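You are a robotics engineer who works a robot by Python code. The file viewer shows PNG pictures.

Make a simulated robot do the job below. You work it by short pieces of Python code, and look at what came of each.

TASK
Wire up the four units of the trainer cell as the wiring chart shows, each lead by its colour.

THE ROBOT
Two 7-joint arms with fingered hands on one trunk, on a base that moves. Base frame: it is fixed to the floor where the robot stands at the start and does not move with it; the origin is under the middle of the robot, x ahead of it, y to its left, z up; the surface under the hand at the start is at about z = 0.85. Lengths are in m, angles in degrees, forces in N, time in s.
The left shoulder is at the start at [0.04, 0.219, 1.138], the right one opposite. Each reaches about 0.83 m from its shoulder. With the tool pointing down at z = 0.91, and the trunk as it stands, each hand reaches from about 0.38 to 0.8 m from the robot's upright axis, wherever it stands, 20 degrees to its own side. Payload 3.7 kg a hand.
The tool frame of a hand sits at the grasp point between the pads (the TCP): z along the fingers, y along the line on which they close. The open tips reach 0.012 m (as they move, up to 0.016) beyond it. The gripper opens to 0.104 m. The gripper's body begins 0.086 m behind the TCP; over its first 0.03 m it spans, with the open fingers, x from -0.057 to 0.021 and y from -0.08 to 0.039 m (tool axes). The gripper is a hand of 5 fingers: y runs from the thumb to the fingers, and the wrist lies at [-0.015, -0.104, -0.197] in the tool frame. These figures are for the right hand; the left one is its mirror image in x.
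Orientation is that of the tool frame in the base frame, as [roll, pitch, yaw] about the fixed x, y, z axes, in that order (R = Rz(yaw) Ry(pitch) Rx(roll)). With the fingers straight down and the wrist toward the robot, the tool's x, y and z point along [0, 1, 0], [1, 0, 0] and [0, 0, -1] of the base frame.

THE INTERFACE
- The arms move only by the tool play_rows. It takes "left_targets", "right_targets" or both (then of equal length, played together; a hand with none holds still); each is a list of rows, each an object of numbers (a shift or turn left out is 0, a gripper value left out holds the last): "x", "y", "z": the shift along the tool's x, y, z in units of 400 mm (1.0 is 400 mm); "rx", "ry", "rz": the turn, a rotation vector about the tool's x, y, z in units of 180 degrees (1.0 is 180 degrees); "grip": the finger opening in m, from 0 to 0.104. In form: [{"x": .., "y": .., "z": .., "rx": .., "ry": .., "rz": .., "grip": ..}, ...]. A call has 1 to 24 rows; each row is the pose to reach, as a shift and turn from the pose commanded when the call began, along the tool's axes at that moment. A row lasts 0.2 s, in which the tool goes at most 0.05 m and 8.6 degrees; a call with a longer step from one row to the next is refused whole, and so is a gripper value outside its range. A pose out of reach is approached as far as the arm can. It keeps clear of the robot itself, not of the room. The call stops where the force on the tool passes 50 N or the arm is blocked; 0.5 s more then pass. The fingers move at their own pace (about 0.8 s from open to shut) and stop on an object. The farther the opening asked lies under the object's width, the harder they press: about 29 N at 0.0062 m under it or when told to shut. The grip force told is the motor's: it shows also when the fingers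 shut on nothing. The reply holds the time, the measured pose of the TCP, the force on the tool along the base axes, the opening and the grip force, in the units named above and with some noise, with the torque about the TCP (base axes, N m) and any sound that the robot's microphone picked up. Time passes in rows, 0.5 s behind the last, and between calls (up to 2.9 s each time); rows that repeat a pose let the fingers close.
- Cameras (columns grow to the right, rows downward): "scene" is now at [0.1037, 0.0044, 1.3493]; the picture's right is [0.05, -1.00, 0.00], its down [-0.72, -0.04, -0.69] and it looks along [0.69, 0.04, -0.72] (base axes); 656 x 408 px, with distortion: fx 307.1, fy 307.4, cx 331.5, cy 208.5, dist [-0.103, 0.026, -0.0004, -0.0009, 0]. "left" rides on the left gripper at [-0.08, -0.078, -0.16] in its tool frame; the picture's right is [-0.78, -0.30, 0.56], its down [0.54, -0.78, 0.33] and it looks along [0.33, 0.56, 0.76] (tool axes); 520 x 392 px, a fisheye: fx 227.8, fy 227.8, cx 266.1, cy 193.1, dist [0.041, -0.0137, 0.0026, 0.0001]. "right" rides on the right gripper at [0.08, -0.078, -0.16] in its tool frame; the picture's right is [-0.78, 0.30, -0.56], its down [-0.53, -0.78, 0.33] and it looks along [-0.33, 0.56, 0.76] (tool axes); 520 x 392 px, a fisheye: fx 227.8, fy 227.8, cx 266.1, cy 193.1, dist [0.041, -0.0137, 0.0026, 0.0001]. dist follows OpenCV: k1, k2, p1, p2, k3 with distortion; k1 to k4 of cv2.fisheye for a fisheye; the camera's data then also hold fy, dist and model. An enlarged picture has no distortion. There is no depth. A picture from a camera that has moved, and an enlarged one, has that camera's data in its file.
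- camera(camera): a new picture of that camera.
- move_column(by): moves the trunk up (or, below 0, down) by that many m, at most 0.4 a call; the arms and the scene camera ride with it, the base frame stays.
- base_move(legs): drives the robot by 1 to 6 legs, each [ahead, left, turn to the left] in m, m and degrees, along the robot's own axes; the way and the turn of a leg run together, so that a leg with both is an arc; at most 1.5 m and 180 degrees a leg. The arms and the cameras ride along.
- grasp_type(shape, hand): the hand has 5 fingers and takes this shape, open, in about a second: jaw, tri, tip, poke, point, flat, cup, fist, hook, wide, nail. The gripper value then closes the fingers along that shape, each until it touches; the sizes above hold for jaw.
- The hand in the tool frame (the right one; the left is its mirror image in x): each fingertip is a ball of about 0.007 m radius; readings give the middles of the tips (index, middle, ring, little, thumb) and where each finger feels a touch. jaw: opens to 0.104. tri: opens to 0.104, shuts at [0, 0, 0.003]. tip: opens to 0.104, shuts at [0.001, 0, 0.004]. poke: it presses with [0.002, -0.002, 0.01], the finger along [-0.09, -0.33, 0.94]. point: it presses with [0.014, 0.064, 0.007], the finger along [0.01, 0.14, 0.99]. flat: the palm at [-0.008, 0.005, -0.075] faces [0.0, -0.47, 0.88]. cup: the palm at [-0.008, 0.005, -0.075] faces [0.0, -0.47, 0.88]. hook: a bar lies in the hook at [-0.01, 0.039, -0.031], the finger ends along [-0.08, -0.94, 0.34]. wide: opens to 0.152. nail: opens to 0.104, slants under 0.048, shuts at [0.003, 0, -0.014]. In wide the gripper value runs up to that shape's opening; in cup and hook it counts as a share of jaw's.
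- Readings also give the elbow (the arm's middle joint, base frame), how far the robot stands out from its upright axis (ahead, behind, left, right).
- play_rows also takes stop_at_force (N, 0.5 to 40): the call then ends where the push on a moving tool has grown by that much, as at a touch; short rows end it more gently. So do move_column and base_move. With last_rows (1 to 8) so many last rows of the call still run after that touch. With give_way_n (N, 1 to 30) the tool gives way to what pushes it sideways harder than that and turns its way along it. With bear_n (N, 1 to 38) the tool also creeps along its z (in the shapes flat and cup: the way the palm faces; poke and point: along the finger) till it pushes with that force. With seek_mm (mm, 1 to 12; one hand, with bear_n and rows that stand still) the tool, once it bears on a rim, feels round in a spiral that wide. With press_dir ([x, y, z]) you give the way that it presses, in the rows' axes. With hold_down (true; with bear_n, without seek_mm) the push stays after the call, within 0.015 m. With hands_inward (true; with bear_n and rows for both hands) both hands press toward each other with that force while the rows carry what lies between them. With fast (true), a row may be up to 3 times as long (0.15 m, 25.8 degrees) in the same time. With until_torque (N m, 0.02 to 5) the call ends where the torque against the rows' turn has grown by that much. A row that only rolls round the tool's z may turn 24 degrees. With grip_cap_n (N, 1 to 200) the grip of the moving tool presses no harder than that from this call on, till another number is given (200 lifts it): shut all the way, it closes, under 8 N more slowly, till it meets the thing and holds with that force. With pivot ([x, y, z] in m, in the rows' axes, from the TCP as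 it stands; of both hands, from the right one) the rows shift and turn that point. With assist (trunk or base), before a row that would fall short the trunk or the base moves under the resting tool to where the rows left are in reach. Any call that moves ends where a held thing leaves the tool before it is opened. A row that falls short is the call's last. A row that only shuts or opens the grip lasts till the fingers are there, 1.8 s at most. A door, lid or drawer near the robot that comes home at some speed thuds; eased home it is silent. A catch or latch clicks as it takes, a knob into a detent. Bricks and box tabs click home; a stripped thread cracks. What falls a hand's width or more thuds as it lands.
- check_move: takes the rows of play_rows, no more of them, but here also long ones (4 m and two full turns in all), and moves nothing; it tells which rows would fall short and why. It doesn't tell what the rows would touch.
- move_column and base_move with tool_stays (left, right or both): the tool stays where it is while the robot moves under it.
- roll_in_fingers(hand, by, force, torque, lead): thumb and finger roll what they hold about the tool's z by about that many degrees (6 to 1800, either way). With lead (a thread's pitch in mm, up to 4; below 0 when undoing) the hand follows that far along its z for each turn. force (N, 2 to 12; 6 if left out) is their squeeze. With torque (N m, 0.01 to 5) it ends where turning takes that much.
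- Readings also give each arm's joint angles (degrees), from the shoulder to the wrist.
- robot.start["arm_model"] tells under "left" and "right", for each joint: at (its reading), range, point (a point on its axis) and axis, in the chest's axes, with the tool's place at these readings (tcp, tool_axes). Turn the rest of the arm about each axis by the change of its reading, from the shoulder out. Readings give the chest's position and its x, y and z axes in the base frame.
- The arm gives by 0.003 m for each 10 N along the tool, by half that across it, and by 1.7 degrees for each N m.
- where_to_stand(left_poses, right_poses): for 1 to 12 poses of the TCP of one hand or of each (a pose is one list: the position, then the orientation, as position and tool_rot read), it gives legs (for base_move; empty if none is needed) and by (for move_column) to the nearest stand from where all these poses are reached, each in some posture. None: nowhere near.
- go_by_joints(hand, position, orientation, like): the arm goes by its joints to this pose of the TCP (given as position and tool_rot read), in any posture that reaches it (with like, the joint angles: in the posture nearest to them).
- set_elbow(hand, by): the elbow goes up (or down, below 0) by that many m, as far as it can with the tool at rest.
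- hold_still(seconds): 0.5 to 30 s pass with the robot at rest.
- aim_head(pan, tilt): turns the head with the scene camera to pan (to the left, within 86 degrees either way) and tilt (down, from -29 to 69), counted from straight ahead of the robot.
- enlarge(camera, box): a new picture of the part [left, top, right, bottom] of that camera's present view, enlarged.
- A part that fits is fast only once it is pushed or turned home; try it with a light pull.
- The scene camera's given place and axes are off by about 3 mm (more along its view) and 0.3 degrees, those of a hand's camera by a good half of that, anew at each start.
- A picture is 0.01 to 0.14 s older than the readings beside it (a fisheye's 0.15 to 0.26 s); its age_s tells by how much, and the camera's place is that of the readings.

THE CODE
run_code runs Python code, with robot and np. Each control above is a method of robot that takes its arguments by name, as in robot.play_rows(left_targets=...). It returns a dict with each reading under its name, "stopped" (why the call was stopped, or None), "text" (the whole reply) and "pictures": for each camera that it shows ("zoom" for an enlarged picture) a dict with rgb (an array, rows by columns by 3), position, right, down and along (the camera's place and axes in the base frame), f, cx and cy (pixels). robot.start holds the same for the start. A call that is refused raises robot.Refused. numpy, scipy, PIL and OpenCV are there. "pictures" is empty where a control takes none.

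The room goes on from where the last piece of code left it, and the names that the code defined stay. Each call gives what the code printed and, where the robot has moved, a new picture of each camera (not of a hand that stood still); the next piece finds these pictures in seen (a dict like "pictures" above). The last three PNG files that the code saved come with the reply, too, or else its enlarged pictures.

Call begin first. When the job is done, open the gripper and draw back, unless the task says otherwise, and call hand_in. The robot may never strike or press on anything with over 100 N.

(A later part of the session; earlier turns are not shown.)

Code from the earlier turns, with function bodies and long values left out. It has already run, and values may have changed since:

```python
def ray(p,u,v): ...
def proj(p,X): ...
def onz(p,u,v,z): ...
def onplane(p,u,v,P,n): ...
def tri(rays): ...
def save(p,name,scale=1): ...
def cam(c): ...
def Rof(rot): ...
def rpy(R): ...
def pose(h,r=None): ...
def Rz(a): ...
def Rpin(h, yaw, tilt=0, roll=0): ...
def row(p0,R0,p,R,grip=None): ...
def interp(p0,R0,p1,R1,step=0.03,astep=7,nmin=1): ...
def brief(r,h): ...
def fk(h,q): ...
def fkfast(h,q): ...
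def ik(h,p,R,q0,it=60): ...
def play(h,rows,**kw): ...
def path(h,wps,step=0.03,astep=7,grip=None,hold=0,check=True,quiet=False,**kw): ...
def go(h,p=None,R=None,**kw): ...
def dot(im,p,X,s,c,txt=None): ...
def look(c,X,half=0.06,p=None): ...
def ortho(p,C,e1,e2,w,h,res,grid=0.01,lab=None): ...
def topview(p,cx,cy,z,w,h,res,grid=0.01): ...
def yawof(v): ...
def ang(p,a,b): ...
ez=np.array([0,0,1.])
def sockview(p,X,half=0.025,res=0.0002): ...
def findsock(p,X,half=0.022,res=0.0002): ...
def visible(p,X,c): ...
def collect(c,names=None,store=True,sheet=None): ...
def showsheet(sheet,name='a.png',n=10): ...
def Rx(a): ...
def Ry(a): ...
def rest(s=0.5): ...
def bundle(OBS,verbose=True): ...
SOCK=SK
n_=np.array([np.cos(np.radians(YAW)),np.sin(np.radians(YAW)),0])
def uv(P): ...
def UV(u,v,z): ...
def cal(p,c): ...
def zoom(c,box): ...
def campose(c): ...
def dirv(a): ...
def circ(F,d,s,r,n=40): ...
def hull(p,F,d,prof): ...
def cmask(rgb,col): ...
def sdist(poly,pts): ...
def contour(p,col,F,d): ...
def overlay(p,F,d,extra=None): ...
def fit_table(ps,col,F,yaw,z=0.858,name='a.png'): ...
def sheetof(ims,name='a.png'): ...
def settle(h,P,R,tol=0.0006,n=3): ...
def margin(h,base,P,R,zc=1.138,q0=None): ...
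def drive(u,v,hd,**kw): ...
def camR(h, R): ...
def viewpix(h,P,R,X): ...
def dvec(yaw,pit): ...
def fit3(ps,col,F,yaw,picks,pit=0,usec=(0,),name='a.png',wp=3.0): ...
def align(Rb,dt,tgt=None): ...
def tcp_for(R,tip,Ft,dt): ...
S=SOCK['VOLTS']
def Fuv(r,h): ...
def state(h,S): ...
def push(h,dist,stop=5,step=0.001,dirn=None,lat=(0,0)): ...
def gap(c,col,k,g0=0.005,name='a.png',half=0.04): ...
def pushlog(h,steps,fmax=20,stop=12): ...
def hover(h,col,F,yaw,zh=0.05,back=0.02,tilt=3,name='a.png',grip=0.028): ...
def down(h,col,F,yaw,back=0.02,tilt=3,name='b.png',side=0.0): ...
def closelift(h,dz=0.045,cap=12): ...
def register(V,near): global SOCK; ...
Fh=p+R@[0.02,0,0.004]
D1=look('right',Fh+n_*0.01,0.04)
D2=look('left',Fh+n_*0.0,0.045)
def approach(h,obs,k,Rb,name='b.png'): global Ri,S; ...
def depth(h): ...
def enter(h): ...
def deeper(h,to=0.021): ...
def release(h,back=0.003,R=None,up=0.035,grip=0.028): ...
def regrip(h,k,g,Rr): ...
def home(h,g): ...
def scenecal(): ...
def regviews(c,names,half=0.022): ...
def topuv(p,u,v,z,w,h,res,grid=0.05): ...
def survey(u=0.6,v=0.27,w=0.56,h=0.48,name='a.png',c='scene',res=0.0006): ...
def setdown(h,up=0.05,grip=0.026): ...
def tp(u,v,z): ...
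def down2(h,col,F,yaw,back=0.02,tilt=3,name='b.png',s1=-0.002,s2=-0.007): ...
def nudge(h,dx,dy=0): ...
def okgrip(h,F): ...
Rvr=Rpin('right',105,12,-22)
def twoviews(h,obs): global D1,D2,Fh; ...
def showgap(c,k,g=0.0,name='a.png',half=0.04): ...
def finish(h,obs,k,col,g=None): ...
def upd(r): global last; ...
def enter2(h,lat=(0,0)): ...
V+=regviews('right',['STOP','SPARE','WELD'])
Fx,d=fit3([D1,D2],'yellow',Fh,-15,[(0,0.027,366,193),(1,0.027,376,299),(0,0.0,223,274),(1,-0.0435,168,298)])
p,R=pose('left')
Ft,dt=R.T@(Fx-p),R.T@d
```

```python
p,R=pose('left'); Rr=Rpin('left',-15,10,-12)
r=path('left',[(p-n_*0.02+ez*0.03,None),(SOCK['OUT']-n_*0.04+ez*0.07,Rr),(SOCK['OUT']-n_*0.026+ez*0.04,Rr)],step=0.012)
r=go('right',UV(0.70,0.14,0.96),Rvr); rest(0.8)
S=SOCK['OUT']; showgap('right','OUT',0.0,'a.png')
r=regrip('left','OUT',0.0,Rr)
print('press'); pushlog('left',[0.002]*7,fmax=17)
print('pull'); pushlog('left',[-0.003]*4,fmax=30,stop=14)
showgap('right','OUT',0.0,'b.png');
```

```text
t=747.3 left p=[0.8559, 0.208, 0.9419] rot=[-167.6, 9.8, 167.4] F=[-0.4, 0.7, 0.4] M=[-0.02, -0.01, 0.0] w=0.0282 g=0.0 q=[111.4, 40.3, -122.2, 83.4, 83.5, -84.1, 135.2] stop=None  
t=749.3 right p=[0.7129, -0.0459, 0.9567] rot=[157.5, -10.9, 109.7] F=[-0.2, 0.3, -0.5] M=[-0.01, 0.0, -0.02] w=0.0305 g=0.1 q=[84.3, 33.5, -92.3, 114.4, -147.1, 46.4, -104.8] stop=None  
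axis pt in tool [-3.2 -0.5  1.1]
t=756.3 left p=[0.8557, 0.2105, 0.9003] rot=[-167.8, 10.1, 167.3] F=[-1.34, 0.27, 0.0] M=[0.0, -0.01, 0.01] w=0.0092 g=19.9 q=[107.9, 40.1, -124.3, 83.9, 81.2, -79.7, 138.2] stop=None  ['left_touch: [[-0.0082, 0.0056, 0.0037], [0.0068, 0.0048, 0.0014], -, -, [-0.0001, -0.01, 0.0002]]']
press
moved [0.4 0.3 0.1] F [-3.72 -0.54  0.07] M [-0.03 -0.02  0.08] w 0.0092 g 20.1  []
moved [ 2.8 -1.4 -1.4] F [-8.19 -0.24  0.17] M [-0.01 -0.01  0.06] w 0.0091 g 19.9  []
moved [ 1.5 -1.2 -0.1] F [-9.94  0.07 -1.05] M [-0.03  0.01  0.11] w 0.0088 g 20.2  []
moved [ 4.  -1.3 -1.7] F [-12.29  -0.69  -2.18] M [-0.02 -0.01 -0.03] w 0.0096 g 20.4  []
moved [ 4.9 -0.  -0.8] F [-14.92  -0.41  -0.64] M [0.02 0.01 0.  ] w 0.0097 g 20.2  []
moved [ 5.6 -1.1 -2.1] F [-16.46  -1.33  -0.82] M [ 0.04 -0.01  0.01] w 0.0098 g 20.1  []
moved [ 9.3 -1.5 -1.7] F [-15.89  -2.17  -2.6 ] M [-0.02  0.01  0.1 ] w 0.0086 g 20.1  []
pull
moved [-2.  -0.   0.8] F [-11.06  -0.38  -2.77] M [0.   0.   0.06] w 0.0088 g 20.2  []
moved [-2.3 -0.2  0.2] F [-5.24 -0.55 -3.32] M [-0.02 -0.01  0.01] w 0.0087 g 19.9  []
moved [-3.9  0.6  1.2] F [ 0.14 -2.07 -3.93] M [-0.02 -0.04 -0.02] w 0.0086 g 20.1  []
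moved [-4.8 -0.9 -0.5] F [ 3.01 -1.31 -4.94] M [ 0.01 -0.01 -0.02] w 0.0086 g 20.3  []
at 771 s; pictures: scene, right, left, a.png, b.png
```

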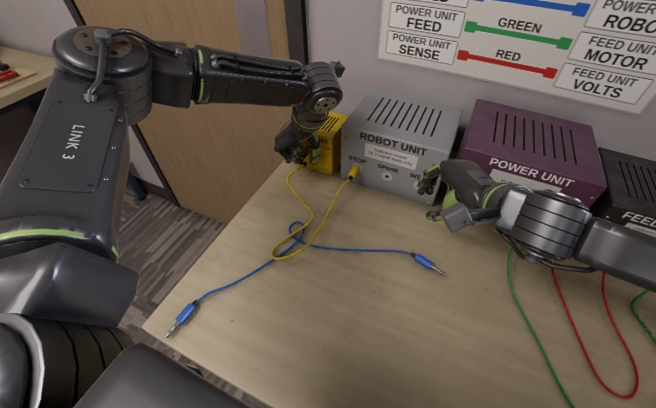

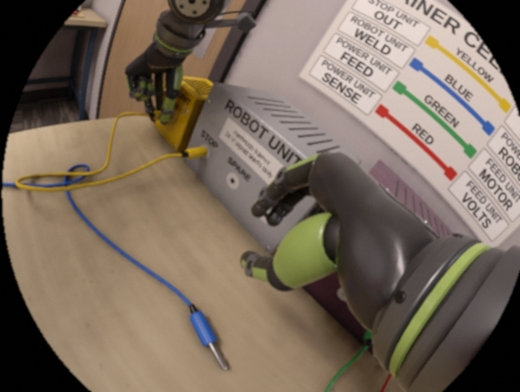

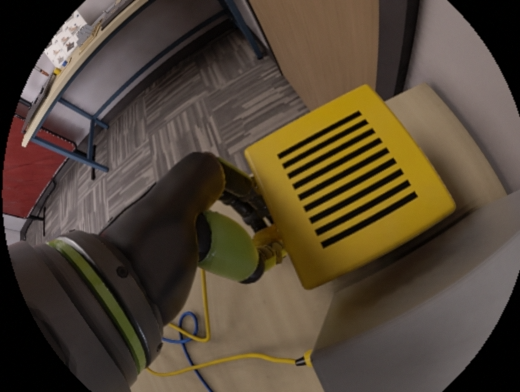

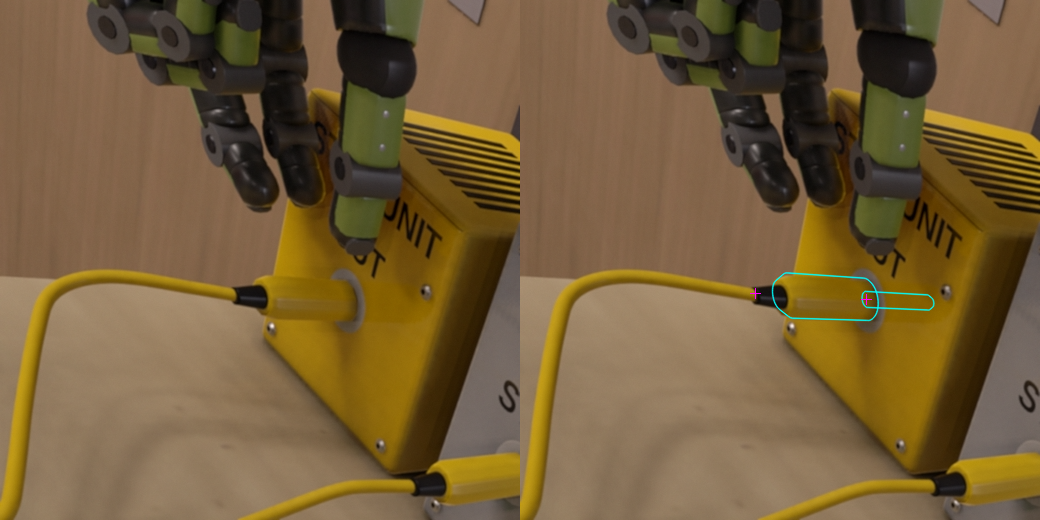

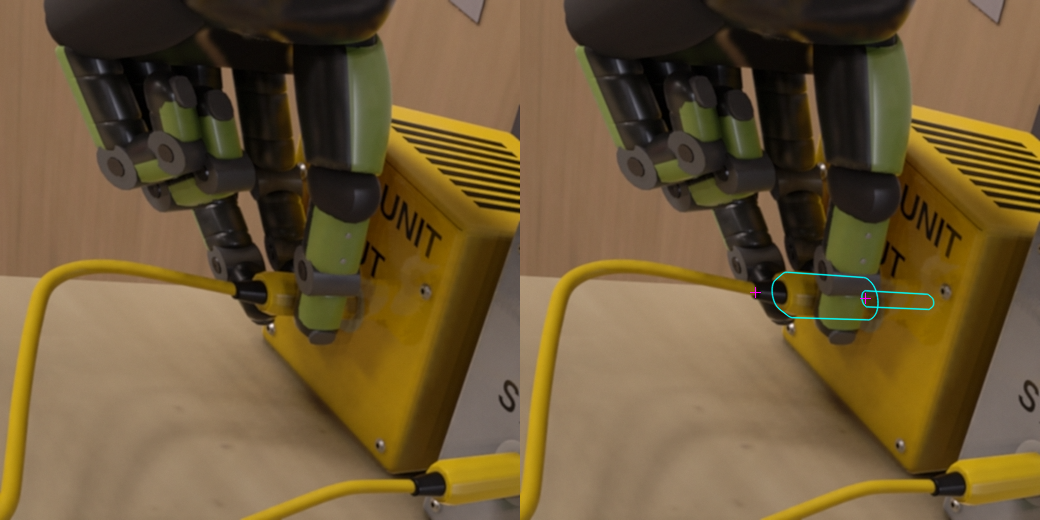

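```python
r=play('left',[{'grip':0.028}]*3)
p,R=pose('left'); r=go('left',p-n_*0.006+ez*0.02,Rr,step=0.006,hold=1,quiet=True); rest()
r=regrip('left','OUT',0.001,Rr)
print('pull'); u0=uv(pose('left')[0])
for i in range(7):
    r=push('left',-0.002,stop=14); r=rest(); f=Fuv(r,'left'); m=(uv(pose('left')[0])-u0)*1000; print(m.round(1),f)
    if m[0]<-7 or f[0]>15: break
showgap('right','OUT',0.0,'a.png');
```

```text
axis pt in tool [-1.1 -1.6  0.9]
t=779.6 left p=[0.8572, 0.2092, 0.9] rot=[-168.0, 9.7, 167.1] F=[0.8, -1.93, 0.09] M=[0.01, -0.04, -0.02] w=0.0099 g=19.9 q=[106.7, 40.1, -122.6, 83.1, 80.4, -80.9, 137.4] stop=None  ['left_touch: [[-0.0072, 0.0056, 0.0025], [0.0094, 0.0055, 0.0014], -, -, [0.0, -0.0088, 0.0021]]']
pull
[ 0.4  0.  -0.5] [ 6.02 -0.28  0.23]
[-1.9 -1.4  0.7] [ 8.85 -1.27  0.02]
[-1.4 -0.8  0.1] [10.8  -1.06 -0.36]
[-3.2 -0.5  0.2] [13.35 -1.89  0.2 ]
[-5.5 -0.4 -1.5] [13.86 -1.71  0.09]
[-14.2  -2.2  -4.7] [-0.87 -4.41 -2.36]
at 787 s; pictures: scene, left, a.png
```

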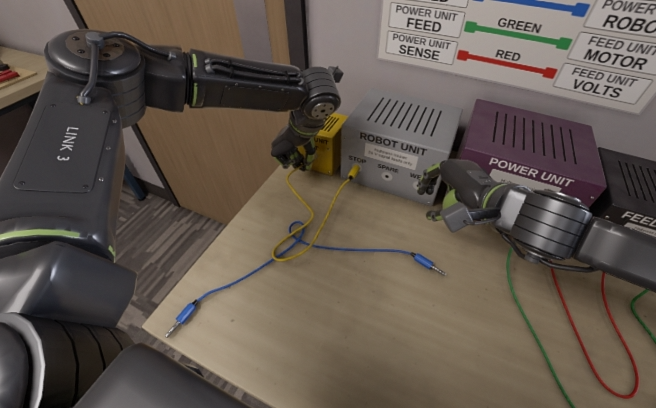

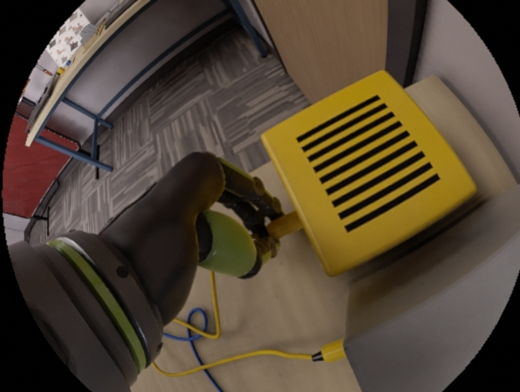

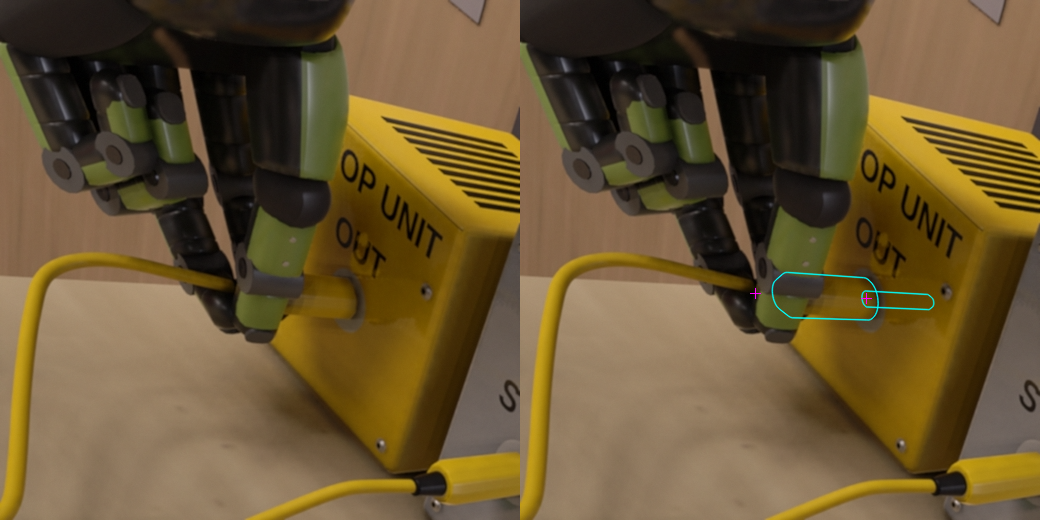

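```python
r=play('left',[{'grip':0.03}]*3)
p,R=pose('left'); r=go('left',p-n_*0.008+ez*0.045,Rr,step=0.008,hold=1,quiet=True); rest()
showgap('right','OUT',0.0,'b.png')
p,R=pose('left')
r=path('left',[(p-n_*0.05+ez*0.04,None),(UV(0.66,0.42,1.06),Rpin('left',-110,3))])
r=path('right',[(UV(0.64,-0.08,1.08),Rpin('right',85,5,-8))])
r=drive(-0.02,0.22,-15)
r=go('left',UV(0.45,0.58,1.08),Rpin('left',-160,3))
r=upd(robot.aim_head(pan=10,tilt=46)); rest()
survey(0.57,0.2,0.68,0.52,res=0.00065)
```

```text
t=796.3 left p=[0.7457, 0.2349, 1.059] rot=[179.3, 3.1, 69.8] F=[-0.5, 0.2, -1.3] M=[0.0, -0.04, 0.0] w=0.0312 g=0.1 q=[132.1, 75.7, -115.3, 116.0, 86.2, -67.3, 37.7] stop=None  
t=798.7 right p=[0.5965, -0.2413, 1.0808] rot=[172.0, -5.2, 85.5] F=[0.1, 0.3, 0.8] M=[0.0, 0.01, -0.02] w=0.0305 g=0.1 q=[110.7, 63.2, -86.1, 129.3, -104.5, 73.3, -118.0] stop=None  
base [-0.0145  0.2222] -14.5 None chest z 1.1382
t=803.7 left p=[0.5858, 0.444, 1.0795] rot=[179.9, 3.1, 20.1] F=[0.3, 0.1, -0.8] M=[0.0, 0.0, 0.02] w=0.0312 g=0.0 q=[123.4, 70.1, -108.6, 85.8, 125.8, -76.5, -39.2] stop=None
at 805 s; pictures: scene, right, left, b.png, a.png
```

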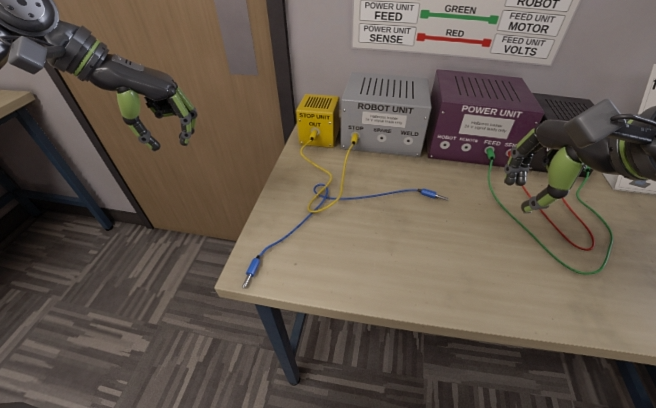

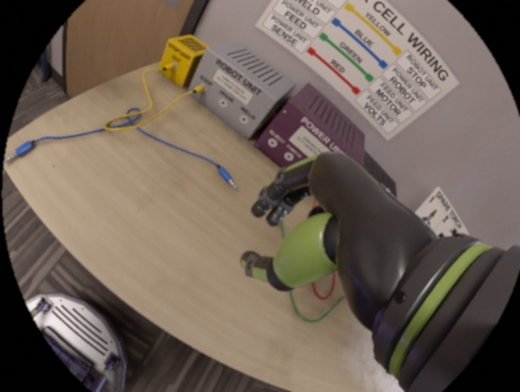

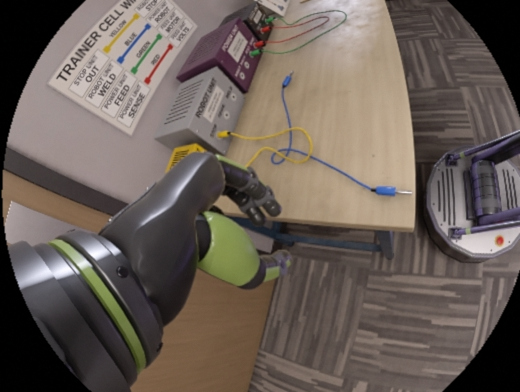

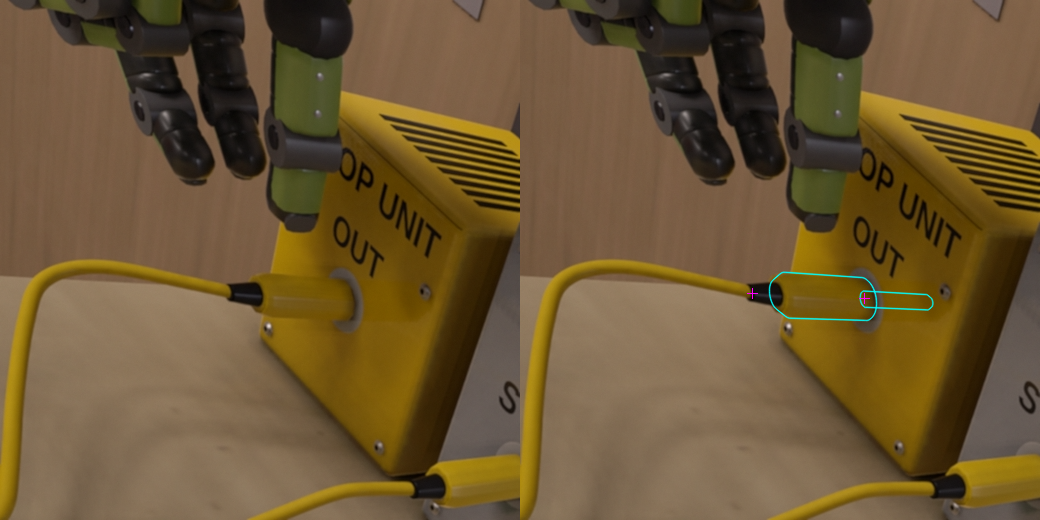

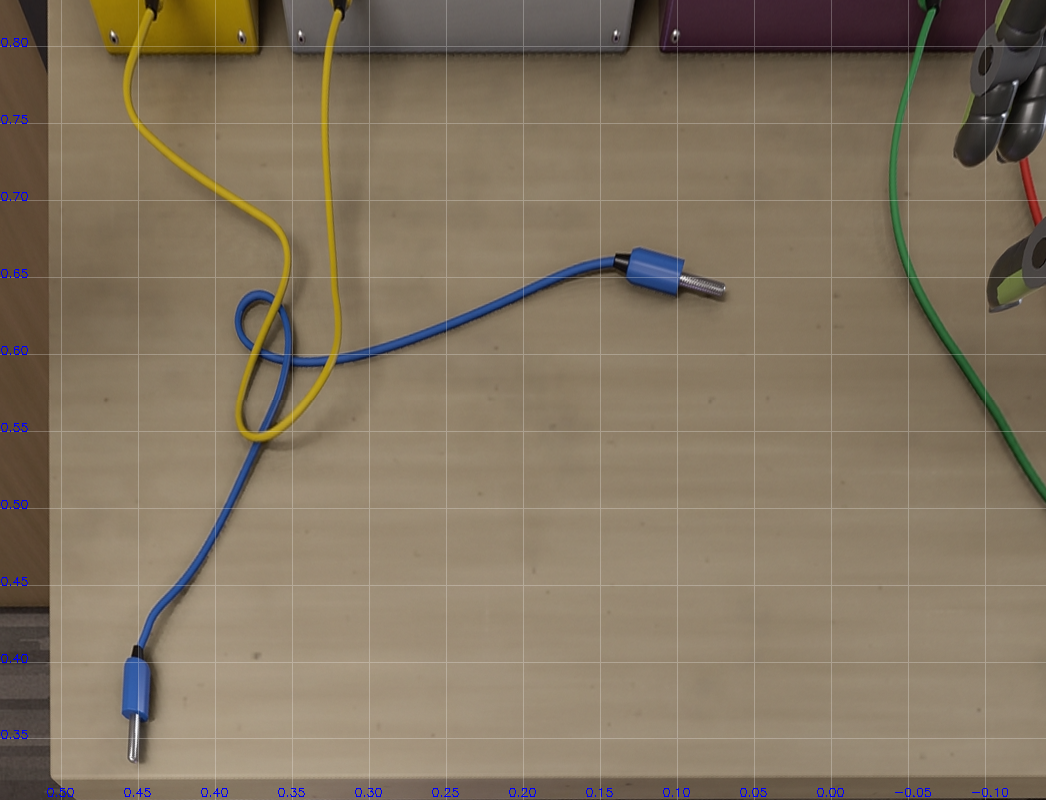

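```python
q=UV(0.361,0.452,0.858)
r=go('left',UV(0.38,0.452,0.98),Rpin('left',-193,3),grip=0.028)
F,yw=hover('left','blue',q,-193,zh=0.06,grip=0.028)
F,yw=down('left','blue',F,yw,side=-0.001,back=0.0195)
print(okgrip('left',F))
if okgrip('left',F):
    r=closelift('left',dz=0.025)
    if r.get('left_touch') and not r['stopped']:
        r=path('left',[(UV(0.39,0.33,0.89),Rpin('left',-170,3)),(UV(0.44,0.17,0.89),Rpin('left',-140,3))],step=0.015,astep=5); rest()
        z=look('scene',UV(0.58,0.28,0.86),0.17); save(z,'c.png',1.3)
```

```text
t=807.0 left p=[0.4854, 0.3341, 0.9774] rot=[180.0, 2.9, -13.0] F=[0.1, -0.6, -1.0] M=[0.01, 0.01, 0.02] w=0.0279 g=0.1 q=[110.6, 65.9, -109.3, 107.1, 129.3, -66.1, -55.4] stop=None  
fit blue [0.4664 0.3414 0.858 ] yaw -196.5 inliers 0.46
fit blue [0.4661 0.342  0.858 ] yaw -196.3 inliers 0.42
t=813.4 left p=[0.4848, 0.3371, 0.8621] rot=[179.7, 2.6, -16.9] F=[-0.11, -0.02, 3.14] M=[0.0, -0.01, -0.02] w=0.0282 g=0.0 q=[95.4, 63.7, -112.7, 103.9, 125.5, -55.2, -68.6] stop=None  ['left_touch: [-, [0.0129, 0.0184, 0.0111], -, -, [-0.0039, -0.0257, 0.0119]]']
fit blue [0.4661 0.3423 0.858 ] yaw -198.2 inliers 0.53
front in tool mm [-19.2   0.5   5. ] dyaw -1.7
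True
t=815.2 left p=[0.485, 0.3374, 0.8624] rot=[179.9, 2.7, -16.8] F=[0.58, 0.08, 2.3] M=[-0.02, -0.01, 0.0] w=0.0089 g=11.7 q=[95.5, 63.7, -112.7, 103.9, 125.4, -55.4, -68.5] stop=None  ['left_touch: [[-0.0083, 0.0074, 0.0049], [0.0094, 0.0085, 0.0037], -, -, [0.0003, -0.0083, 0.0032]]']
[[-0.0091, 0.0126, 0.0044], [0.0078, 0.0119, 0.0033], [0.0242, -0.007, -0.0634], [0.0357, -0.0072, -0.0682], [0.0002, -0.014, 0.0028]]
t=817.1 left p=[0.4849, 0.3376, 0.8881] rot=[179.9, 2.7, -16.8] F=[0.48, 0.1, -0.43] M=[0.0, 0.03, -0.01] w=0.0092 g=11.9 q=[98.0, 64.5, -111.0, 104.9, 125.7, -58.5, -66.1] stop=None  ['left_touch: [[-0.0082, 0.0074, 0.0047], [0.0084, 0.008, 0.0028], -, -, [0.0001, -0.0097, 0.0029]]']
t=822.3 left p=[0.468, 0.0524, 0.886] rot=[-179.8, 3.0, 39.7] F=[-0.2, 0.4, 0.6] M=[0.01, -0.01, 0.0] w=0.0092 g=11.9 q=[100.4, 18.3, -111.7, 107.4, 58.4, -48.3, 70.9] stop=None  ['left_touch: [[-0.0084, 0.0067, 0.0036], [0.0091, 0.0067, 0.004], -, -, [0.0005, -0.0094, 0.0027]]']
at 823 s; pictures: scene, left, a.png, b.png, c.png
```

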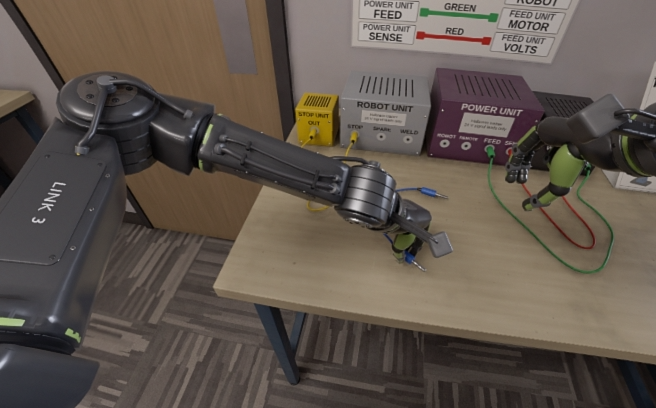

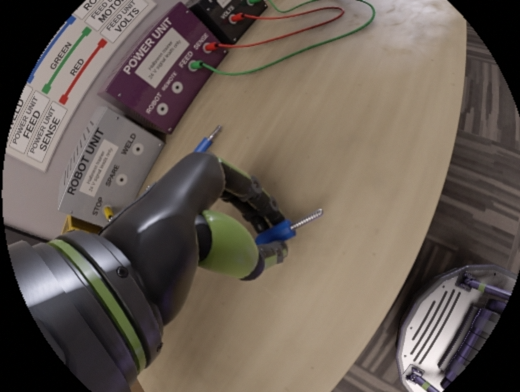

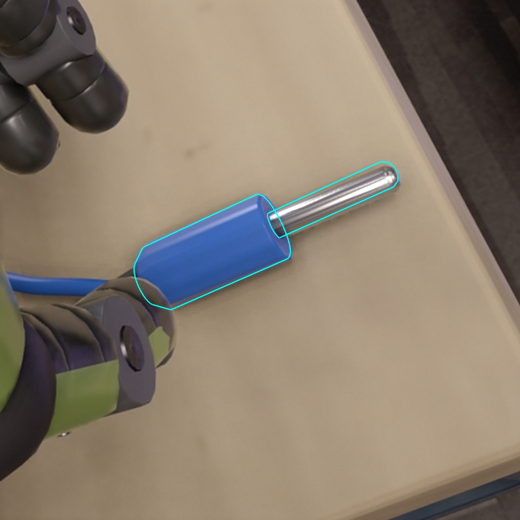

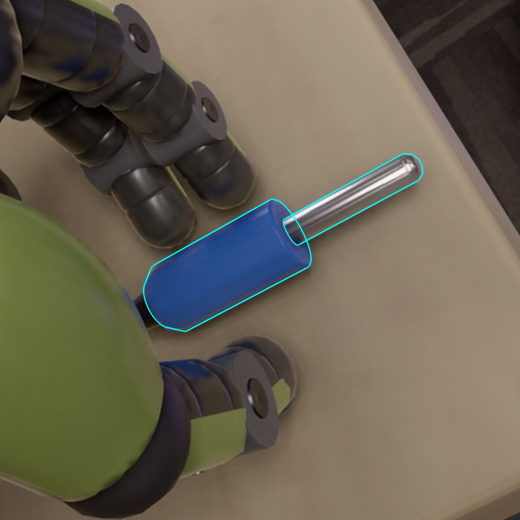

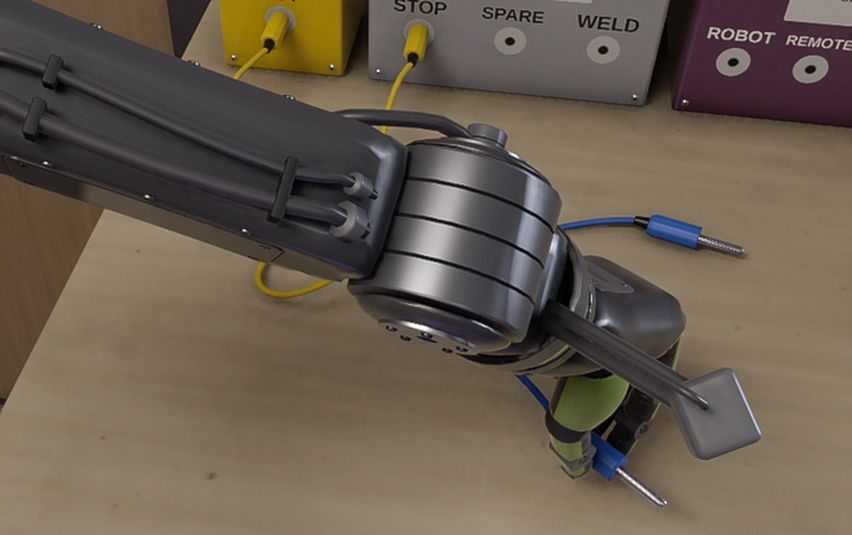

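```python
r=go('right',UV(0.50,-0.06,1.10),Rpin('right',95,8,-12))
r=go('left',UV(0.45,0.17,0.91),Rpin('left',-125,3),step=0.012,astep=5); rest()
z=look('right',UV(0.6,0.3,0.86),0.15); save(z,'a.png',1.3)
r=drive(0.03,0.05,-15); brief(r,'left'); rest()
z=look('right',UV(0.6,0.25,0.86),0.17); save(z,'b.png',1.3)
```

```text
t=824.9 right p=[0.4656, -0.1826, 1.1019] rot=[168.1, -7.5, 96.5] F=[0.0, -0.1, -0.1] M=[-0.02, -0.01, -0.03] w=0.0305 g=0.0 q=[107.6, 71.6, -85.5, 105.9, -86.3, 59.8, -160.3] stop=None  
t=827.2 left p=[0.4757, 0.0474, 0.9117] rot=[179.9, 3.1, 55.3] F=[1.1, -0.3, -0.7] M=[0.02, -0.04, -0.03] w=0.0083 g=11.9 q=[102.1, 15.4, -109.1, 107.5, 57.6, -60.2, 86.6] stop=None  ['left_touch: [[-0.0076, 0.0064, 0.0037], [0.0093, 0.0064, 0.0042], -, -, [0.0002, -0.009, 0.0037]]']
base [0.0321 0.0459] -14.4 None chest z 1.1383
t=829.9 left p=[0.4735, -0.1324, 0.9109] rot=[-180.0, 3.1, 55.2] F=[0.1, -0.1, -0.8] M=[0.0, 0.03, 0.01] w=0.0083 g=11.8 q=[102.1, 15.5, -109.1, 107.5, 57.7, -60.2, 86.5] stop=None  ['left_touch: [[-0.008, 0.0062, 0.0034], [0.0093, 0.0071, 0.0041], -, -, [-0.0004, -0.009, 0.0044]]']
at 831 s; pictures: scene, right, left, a.png, b.png
```

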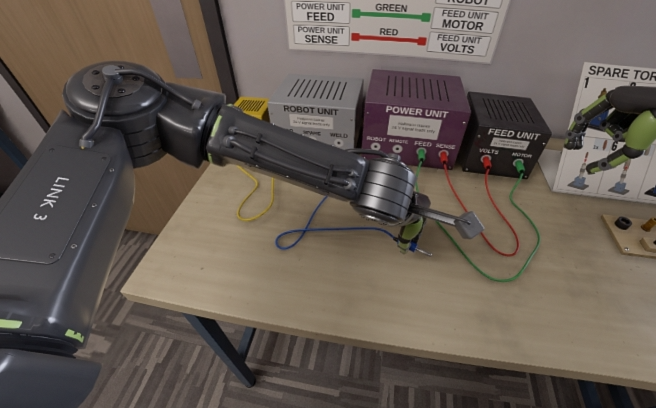

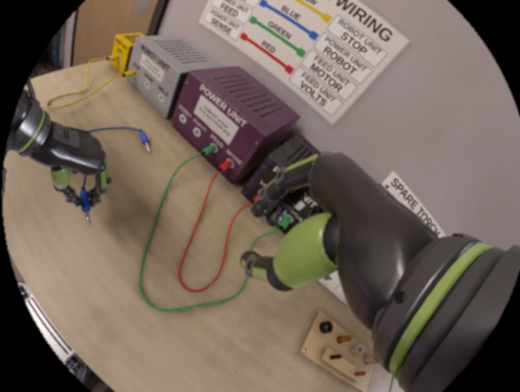

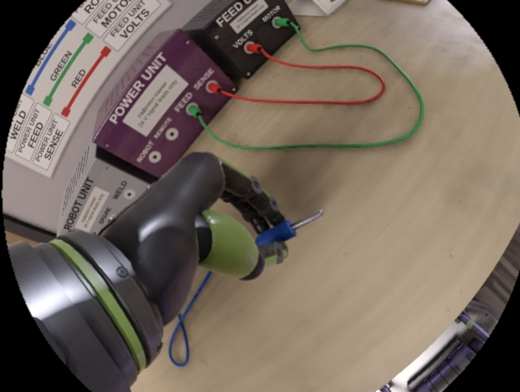

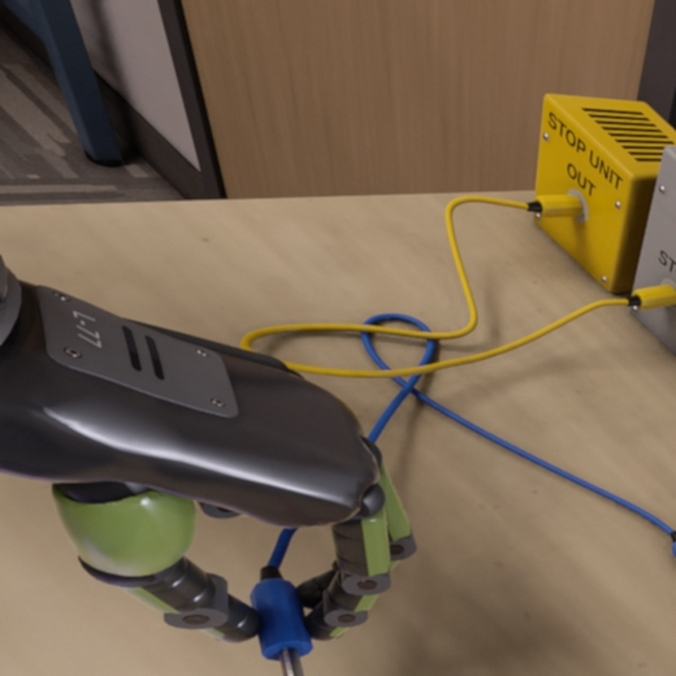

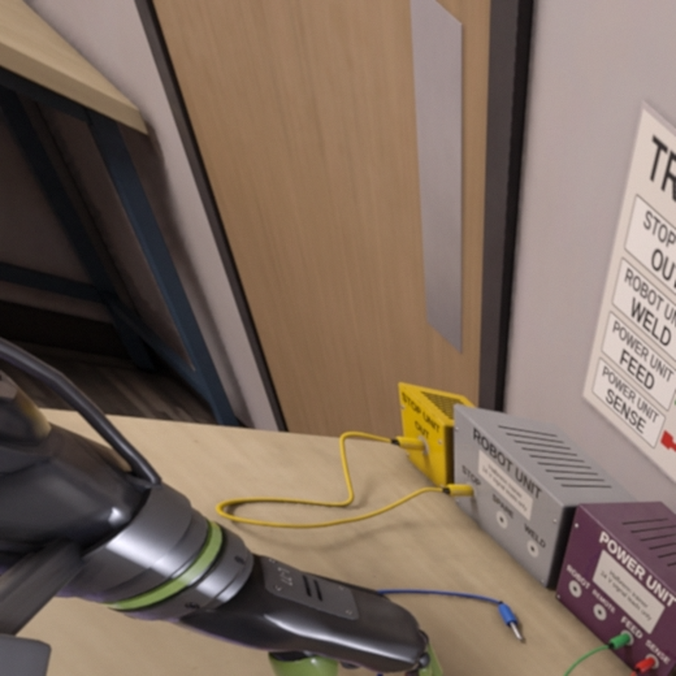

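```python
r=path('left',[(UV(0.49,0.08,1.0),Rpin('left',-105,3)),(UV(0.50,0.22,1.04),Rpin('left',-70,3))],step=0.015,astep=5)
r=drive(0.2,-0.02,-15); brief(r,'left'); rest()
V=regviews('left',['SPARE','WELD','ROBOT','REMOTE'])
r=upd(robot.aim_head(pan=18,tilt=50))
r=path('left',[(UV(0.68,0.17,0.96),Rpin('left',-50,3))],step=0.012,astep=5); rest()
V+=regviews('left',['SPARE','WELD','ROBOT','REMOTE'])
r=path('left',[(SOCK['WELD']-n_*0.095+ez*0.005,Rpin('left',-15,3,-12))],step=0.012,astep=5)
r=path('right',[(UV(0.67,-0.16,1.04),Rpin('right',100,8,-16)),(UV(0.69,-0.10,0.975),Rvr)]); rest(1.0)
V+=regviews('right',['SPARE','WELD','ROBOT']); register(V,'WELD')
twoviews('left','right')
```

```text
t=834.9 left p=[0.5387, 0.0842, 1.0403] rot=[-179.9, 2.9, 109.8] F=[-0.1, 0.8, -0.5] M=[-0.02, 0.01, -0.01] w=0.0084 g=11.9 q=[120.9, 39.6, -106.8, 117.1, 76.6, -92.1, 109.7] stop=None  ['left_touch: [[-0.008, 0.0059, 0.0042], [0.0089, 0.0068, 0.0043], -, -, [0.0, -0.009, 0.0025]]']
base [ 0.2015 -0.0199] -15.1 None chest z 1.1373
t=837.0 left p=[0.6899, -0.0294, 1.0387] rot=[-179.9, 2.8, 109.3] F=[-0.7, -1.4, -0.2] M=[-0.01, 0.01, 0.02] w=0.0082 g=11.9 q=[120.8, 39.5, -106.8, 117.0, 76.6, -92.1, 109.6] stop=None  ['left_touch: [[-0.0087, 0.007, 0.0044], [0.0088, 0.007, 0.0043], -, -, [-0.001, -0.0087, 0.0042]]']
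t=840.3 left p=[0.7012, -0.0107, 0.9577] rot=[179.8, 2.8, 129.8] F=[0.2, -0.5, -0.8] M=[-0.02, 0.0, 0.02] w=0.0084 g=12.2 q=[111.4, 34.9, -112.9, 113.3, 72.2, -96.2, 131.7] stop=None  ['left_touch: [[-0.009, 0.0056, 0.0044], [0.0093, 0.0069, 0.004], -, -, [-0.0004, -0.009, 0.0023]]']
t=842.9 left p=[0.7219, -0.0141, 0.9072] rot=[-168.2, 2.9, 165.9] F=[-0.7, -0.2, 0.0] M=[0.04, 0.01, -0.03] w=0.0084 g=11.7 q=[102.2, 32.2, -110.0, 95.5, 85.0, -96.8, 153.0] stop=None  ['left_touch: [[-0.0084, 0.0062, 0.0035], [0.0098, 0.0066, 0.0039], -, -, [0.0002, -0.0094, 0.0022]]']
t=845.5 right p=[0.6427, -0.2755, 0.9754] rot=[157.6, -11.4, 109.7] F=[-0.3, -0.8, 0.4] M=[-0.03, 0.02, -0.01] w=0.0305 g=0.0 q=[87.9, 55.7, -92.4, 121.6, -131.4, 35.6, -121.5] stop=None  
shift u,v,z,yaw [ 0.42 -0.38  0.21 -0.05] res [('l', 'SPARE', 0.9), ('l', 'WELD', 0.9), ('l', 'ROBOT', 1.0), ('l', 'REMOTE', 1.3), ('l', 'SPARE', 1.6), ('l', 'WELD', 1.4), ('l', 'ROBOT', 0.9), ('l', 'REMOTE', 0.8), ('r', 'SPARE', 0.6), ('r', 'WELD', 1.0), ('r', 'ROBOT', 1.1)]
at 846 s; pictures: scene, right, left, a.png, b.png
```

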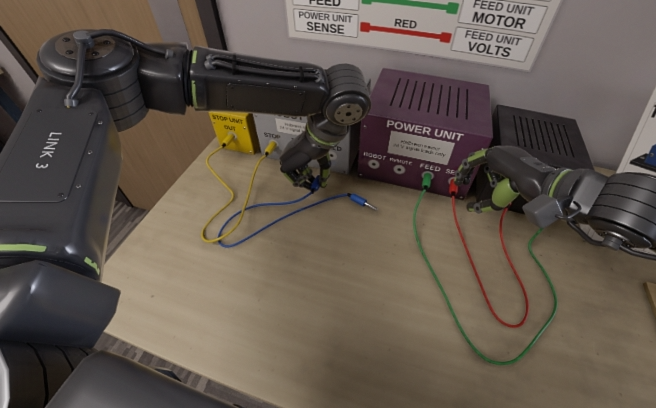

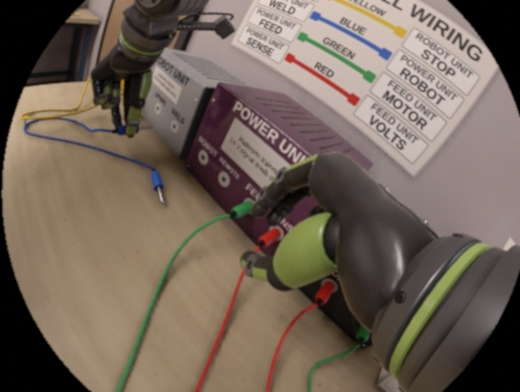

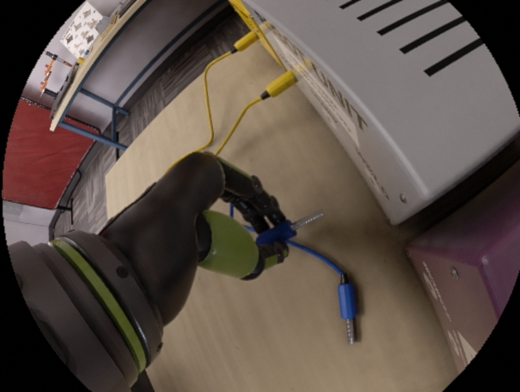

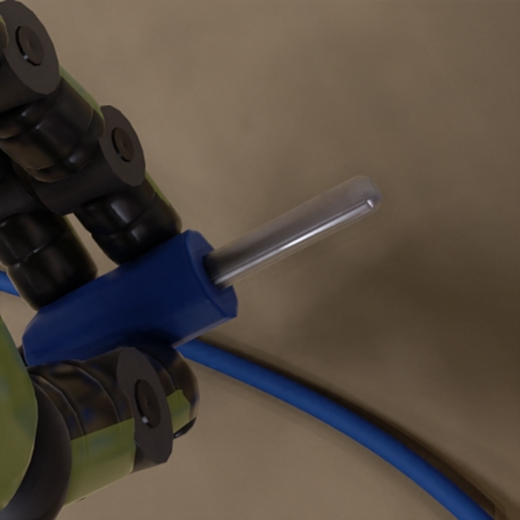

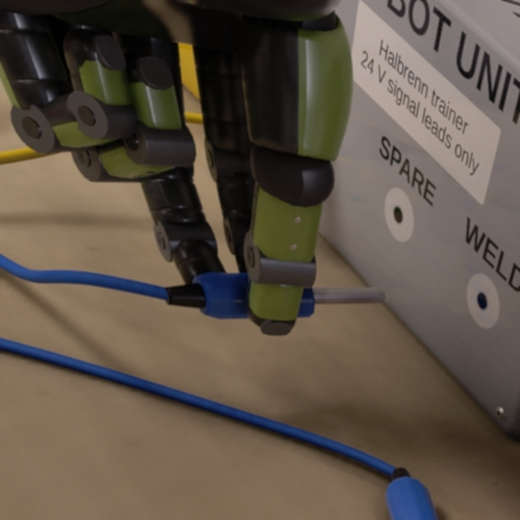

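```python
Fx,d=fit3([D1,D2],'blue',Fh,-15,[(0,0.027,362,195),(1,0.027,377,295),(0,0.0,212,270),(1,-0.0435,166,295)])
p,R=pose('left'); Ft,dt=R.T@(Fx-p),R.T@d; print(Ft,dt)
z,z2=approach('left','right','WELD',Rpin('left',-15,3,-12))
```

```text
front uv [0.7201 0.1721 0.9035] tip uv [0.7501 0.171  0.9042] yaw -17.1 pitch 1.4 pick res mm [0.03   0.34   0.3467 0.07  ]
[-0.0184 -0.0011  0.0032] [-0.9982 -0.0444  0.0402]
  tip rel [-5.1 -2.1 -0.2] F uvz [ 0.04 -0.11 -0.18] M [-0.01 -0.02 -0.01] w 0.0086 g 12.3 None
  q [99.6, 26.3, -108.8, 80.5, 86.0, -97.2, 146.0]
at 850 s; pictures: scene, left, a.png, b.png
```

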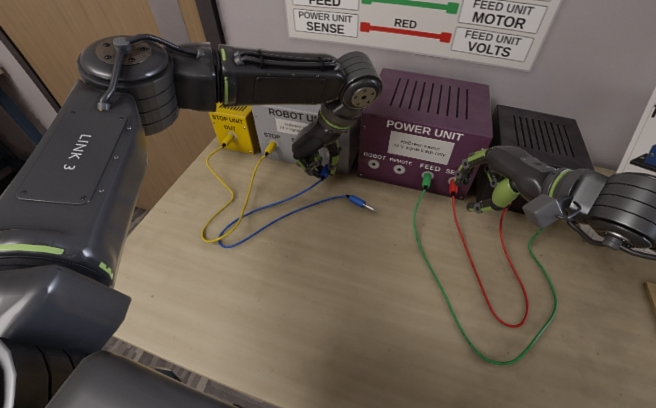

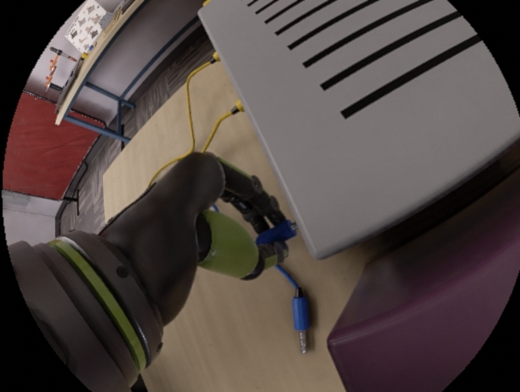

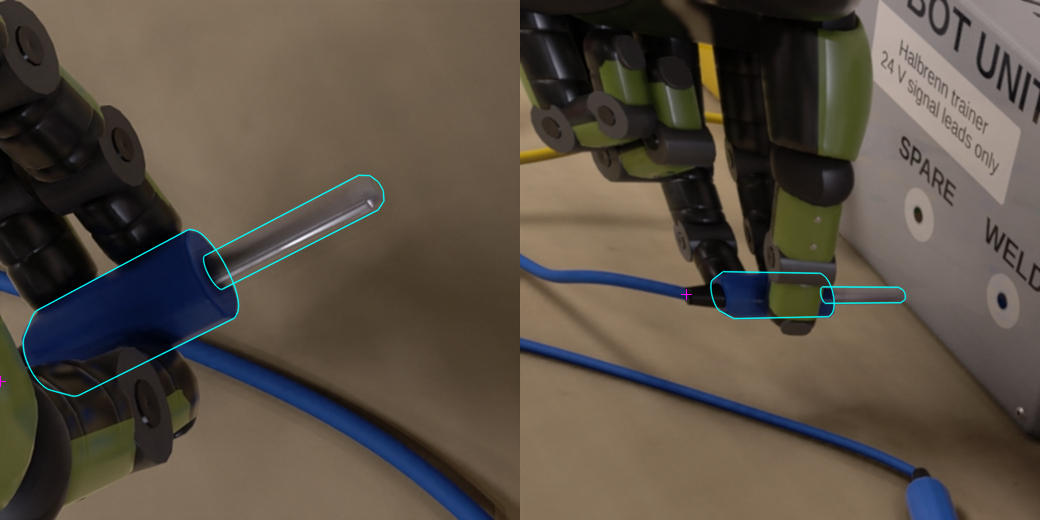

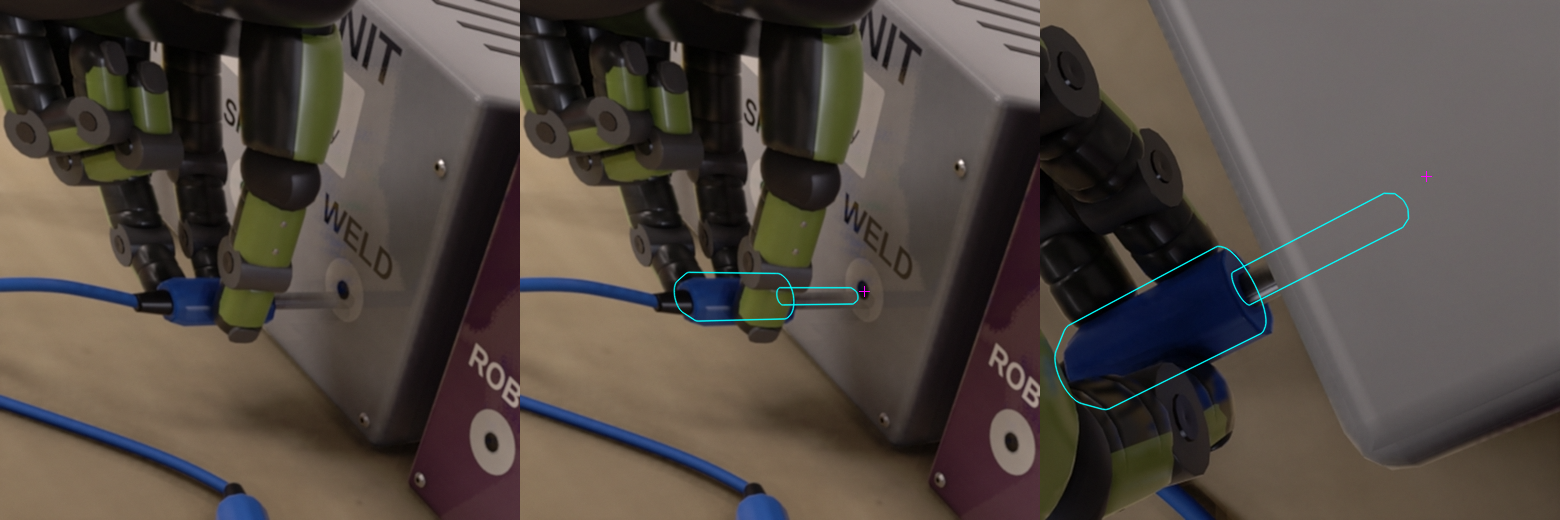

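```python
def relook(h,obs,name='a.png'):
    r=rest(0.8); state(h,S); p,R=pose(h); z=look(obs,S-n_*0.02,0.04)
    sheetof([z['rgb'].astype(np.uint8),overlay(z,p+R@Ft,R@dt,[S])],name)
r=push('left',0.001,stop=3,step=0.0005,lat=(0.0021,0.0018)); relook('left','right')
```

```text
tip rel [-4.6 -0.1  2. ] F uvz [ 0.04 -0.2  -0.43] M [ 0.01 -0.01  0.02] w 0.0085 g 12.1 None
at 852 s; pictures: scene, a.png
```

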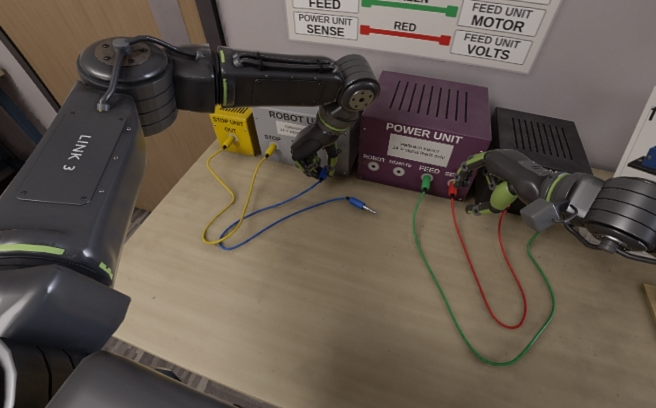

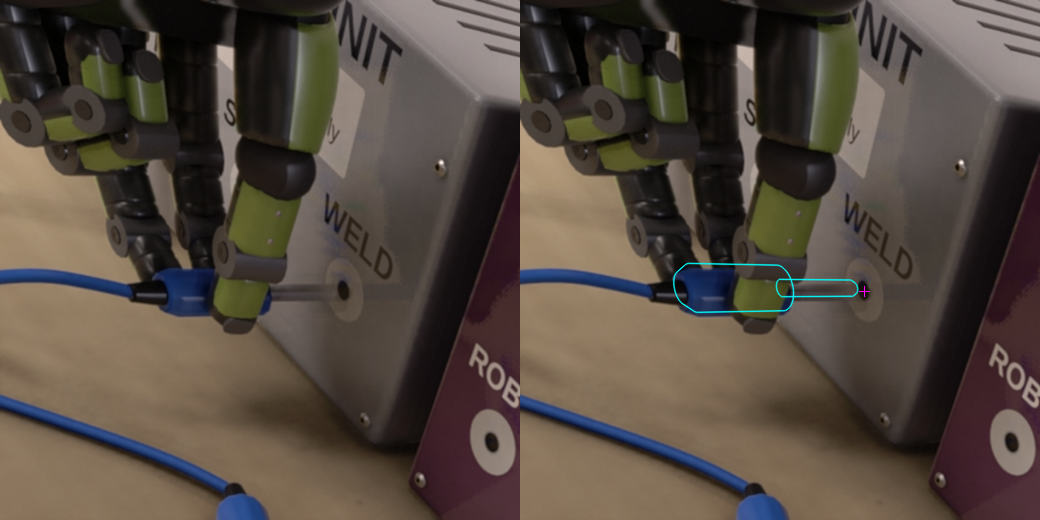

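```python
r=push('left',0.0135,stop=3,step=0.0015); r=rest(); state('left',S)
if depth('left')>0.004:
    deeper('left',0.021); finish('left','right','WELD','blue',g=0.0105)
```

```text
tip rel [8.8 1.6 2.2] F uvz [-0.23  0.08 -0.5 ] M [ 0.03 -0.    0.  ] w 0.0085 g 12.4 None
  tip rel [13.4  1.4  1.2] F uvz [-4.12  0.5  -0.22] M [0.02 0.03 0.02] w 0.0085 g 12.0 None
  tip rel [17.3  1.6  1. ] F uvz [-3.4   0.2  -0.39] M [ 0.01  0.01 -0.02] w 0.0085 g 11.8 None
  tip rel [20.9  1.8  1.5] F uvz [-8.44  0.51  0.53] M [ 0.03 -0.02 -0.02] w 0.0091 g 12.4 None
axis pt in tool [-0.4 -0.9  3.4]
t=871.8 left p=[0.7832, -0.0303, 0.9026] rot=[-167.6, 9.7, 167.3] F=[1.65, 0.5, 0.39] M=[-0.01, -0.02, -0.02] w=0.0081 g=19.8 q=[99.2, 27.9, -109.6, 84.0, 78.7, -91.7, 150.4] stop=None  ['left_touch: [[-0.0077, 0.006, 0.0045], [0.0089, 0.0061, 0.0041], -, -, [-0.0001, -0.0089, 0.0037]]']
moved [ 2.2  1.3 -0.4] F [-6.17  0.49  1.26] M [ 0.   -0.01  0.01] w 0.0081 g 20.4  []
moved [1.6 1.3 0.1] F [-11.91   1.4    2.22] M [0.01 0.03 0.03] w 0.0081 g 19.7  []
moved [ 4.2  0.9 -0.8] F [-14.55   1.58   2.28] M [-0.    0.05  0.08] w 0.008 g 20.3  []
moved [ 8.   1.1 -0.9] F [-11.4    0.71   2.31] M [-0.03  0.03  0.02] w 0.0082 g 20.0  []
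moved [10.6  1.7 -0.9] F [-9.44  0.87  0.8 ] M [-0.    0.01  0.02] w 0.0079 g 20.2  []
   << 879.5 heard: snap
moved [11.6  0.9 -0.6] F [-11.39   0.77   2.05] M [ 0.   -0.04  0.01] w 0.0081 g 20.0  ['heard: snap']
moved [11.8  1.  -0.7] F [-14.45   0.72   2.27] M [-0.01  0.04 -0.02] w 0.0083 g 19.8  []
moved [12.   1.1 -0.6] F [-16.55   0.14   2.25] M [ 0.01 -0.01 -0.06] w 0.0081 g 19.4  []
at 887 s; pictures: scene, left, a.png, b.png
```

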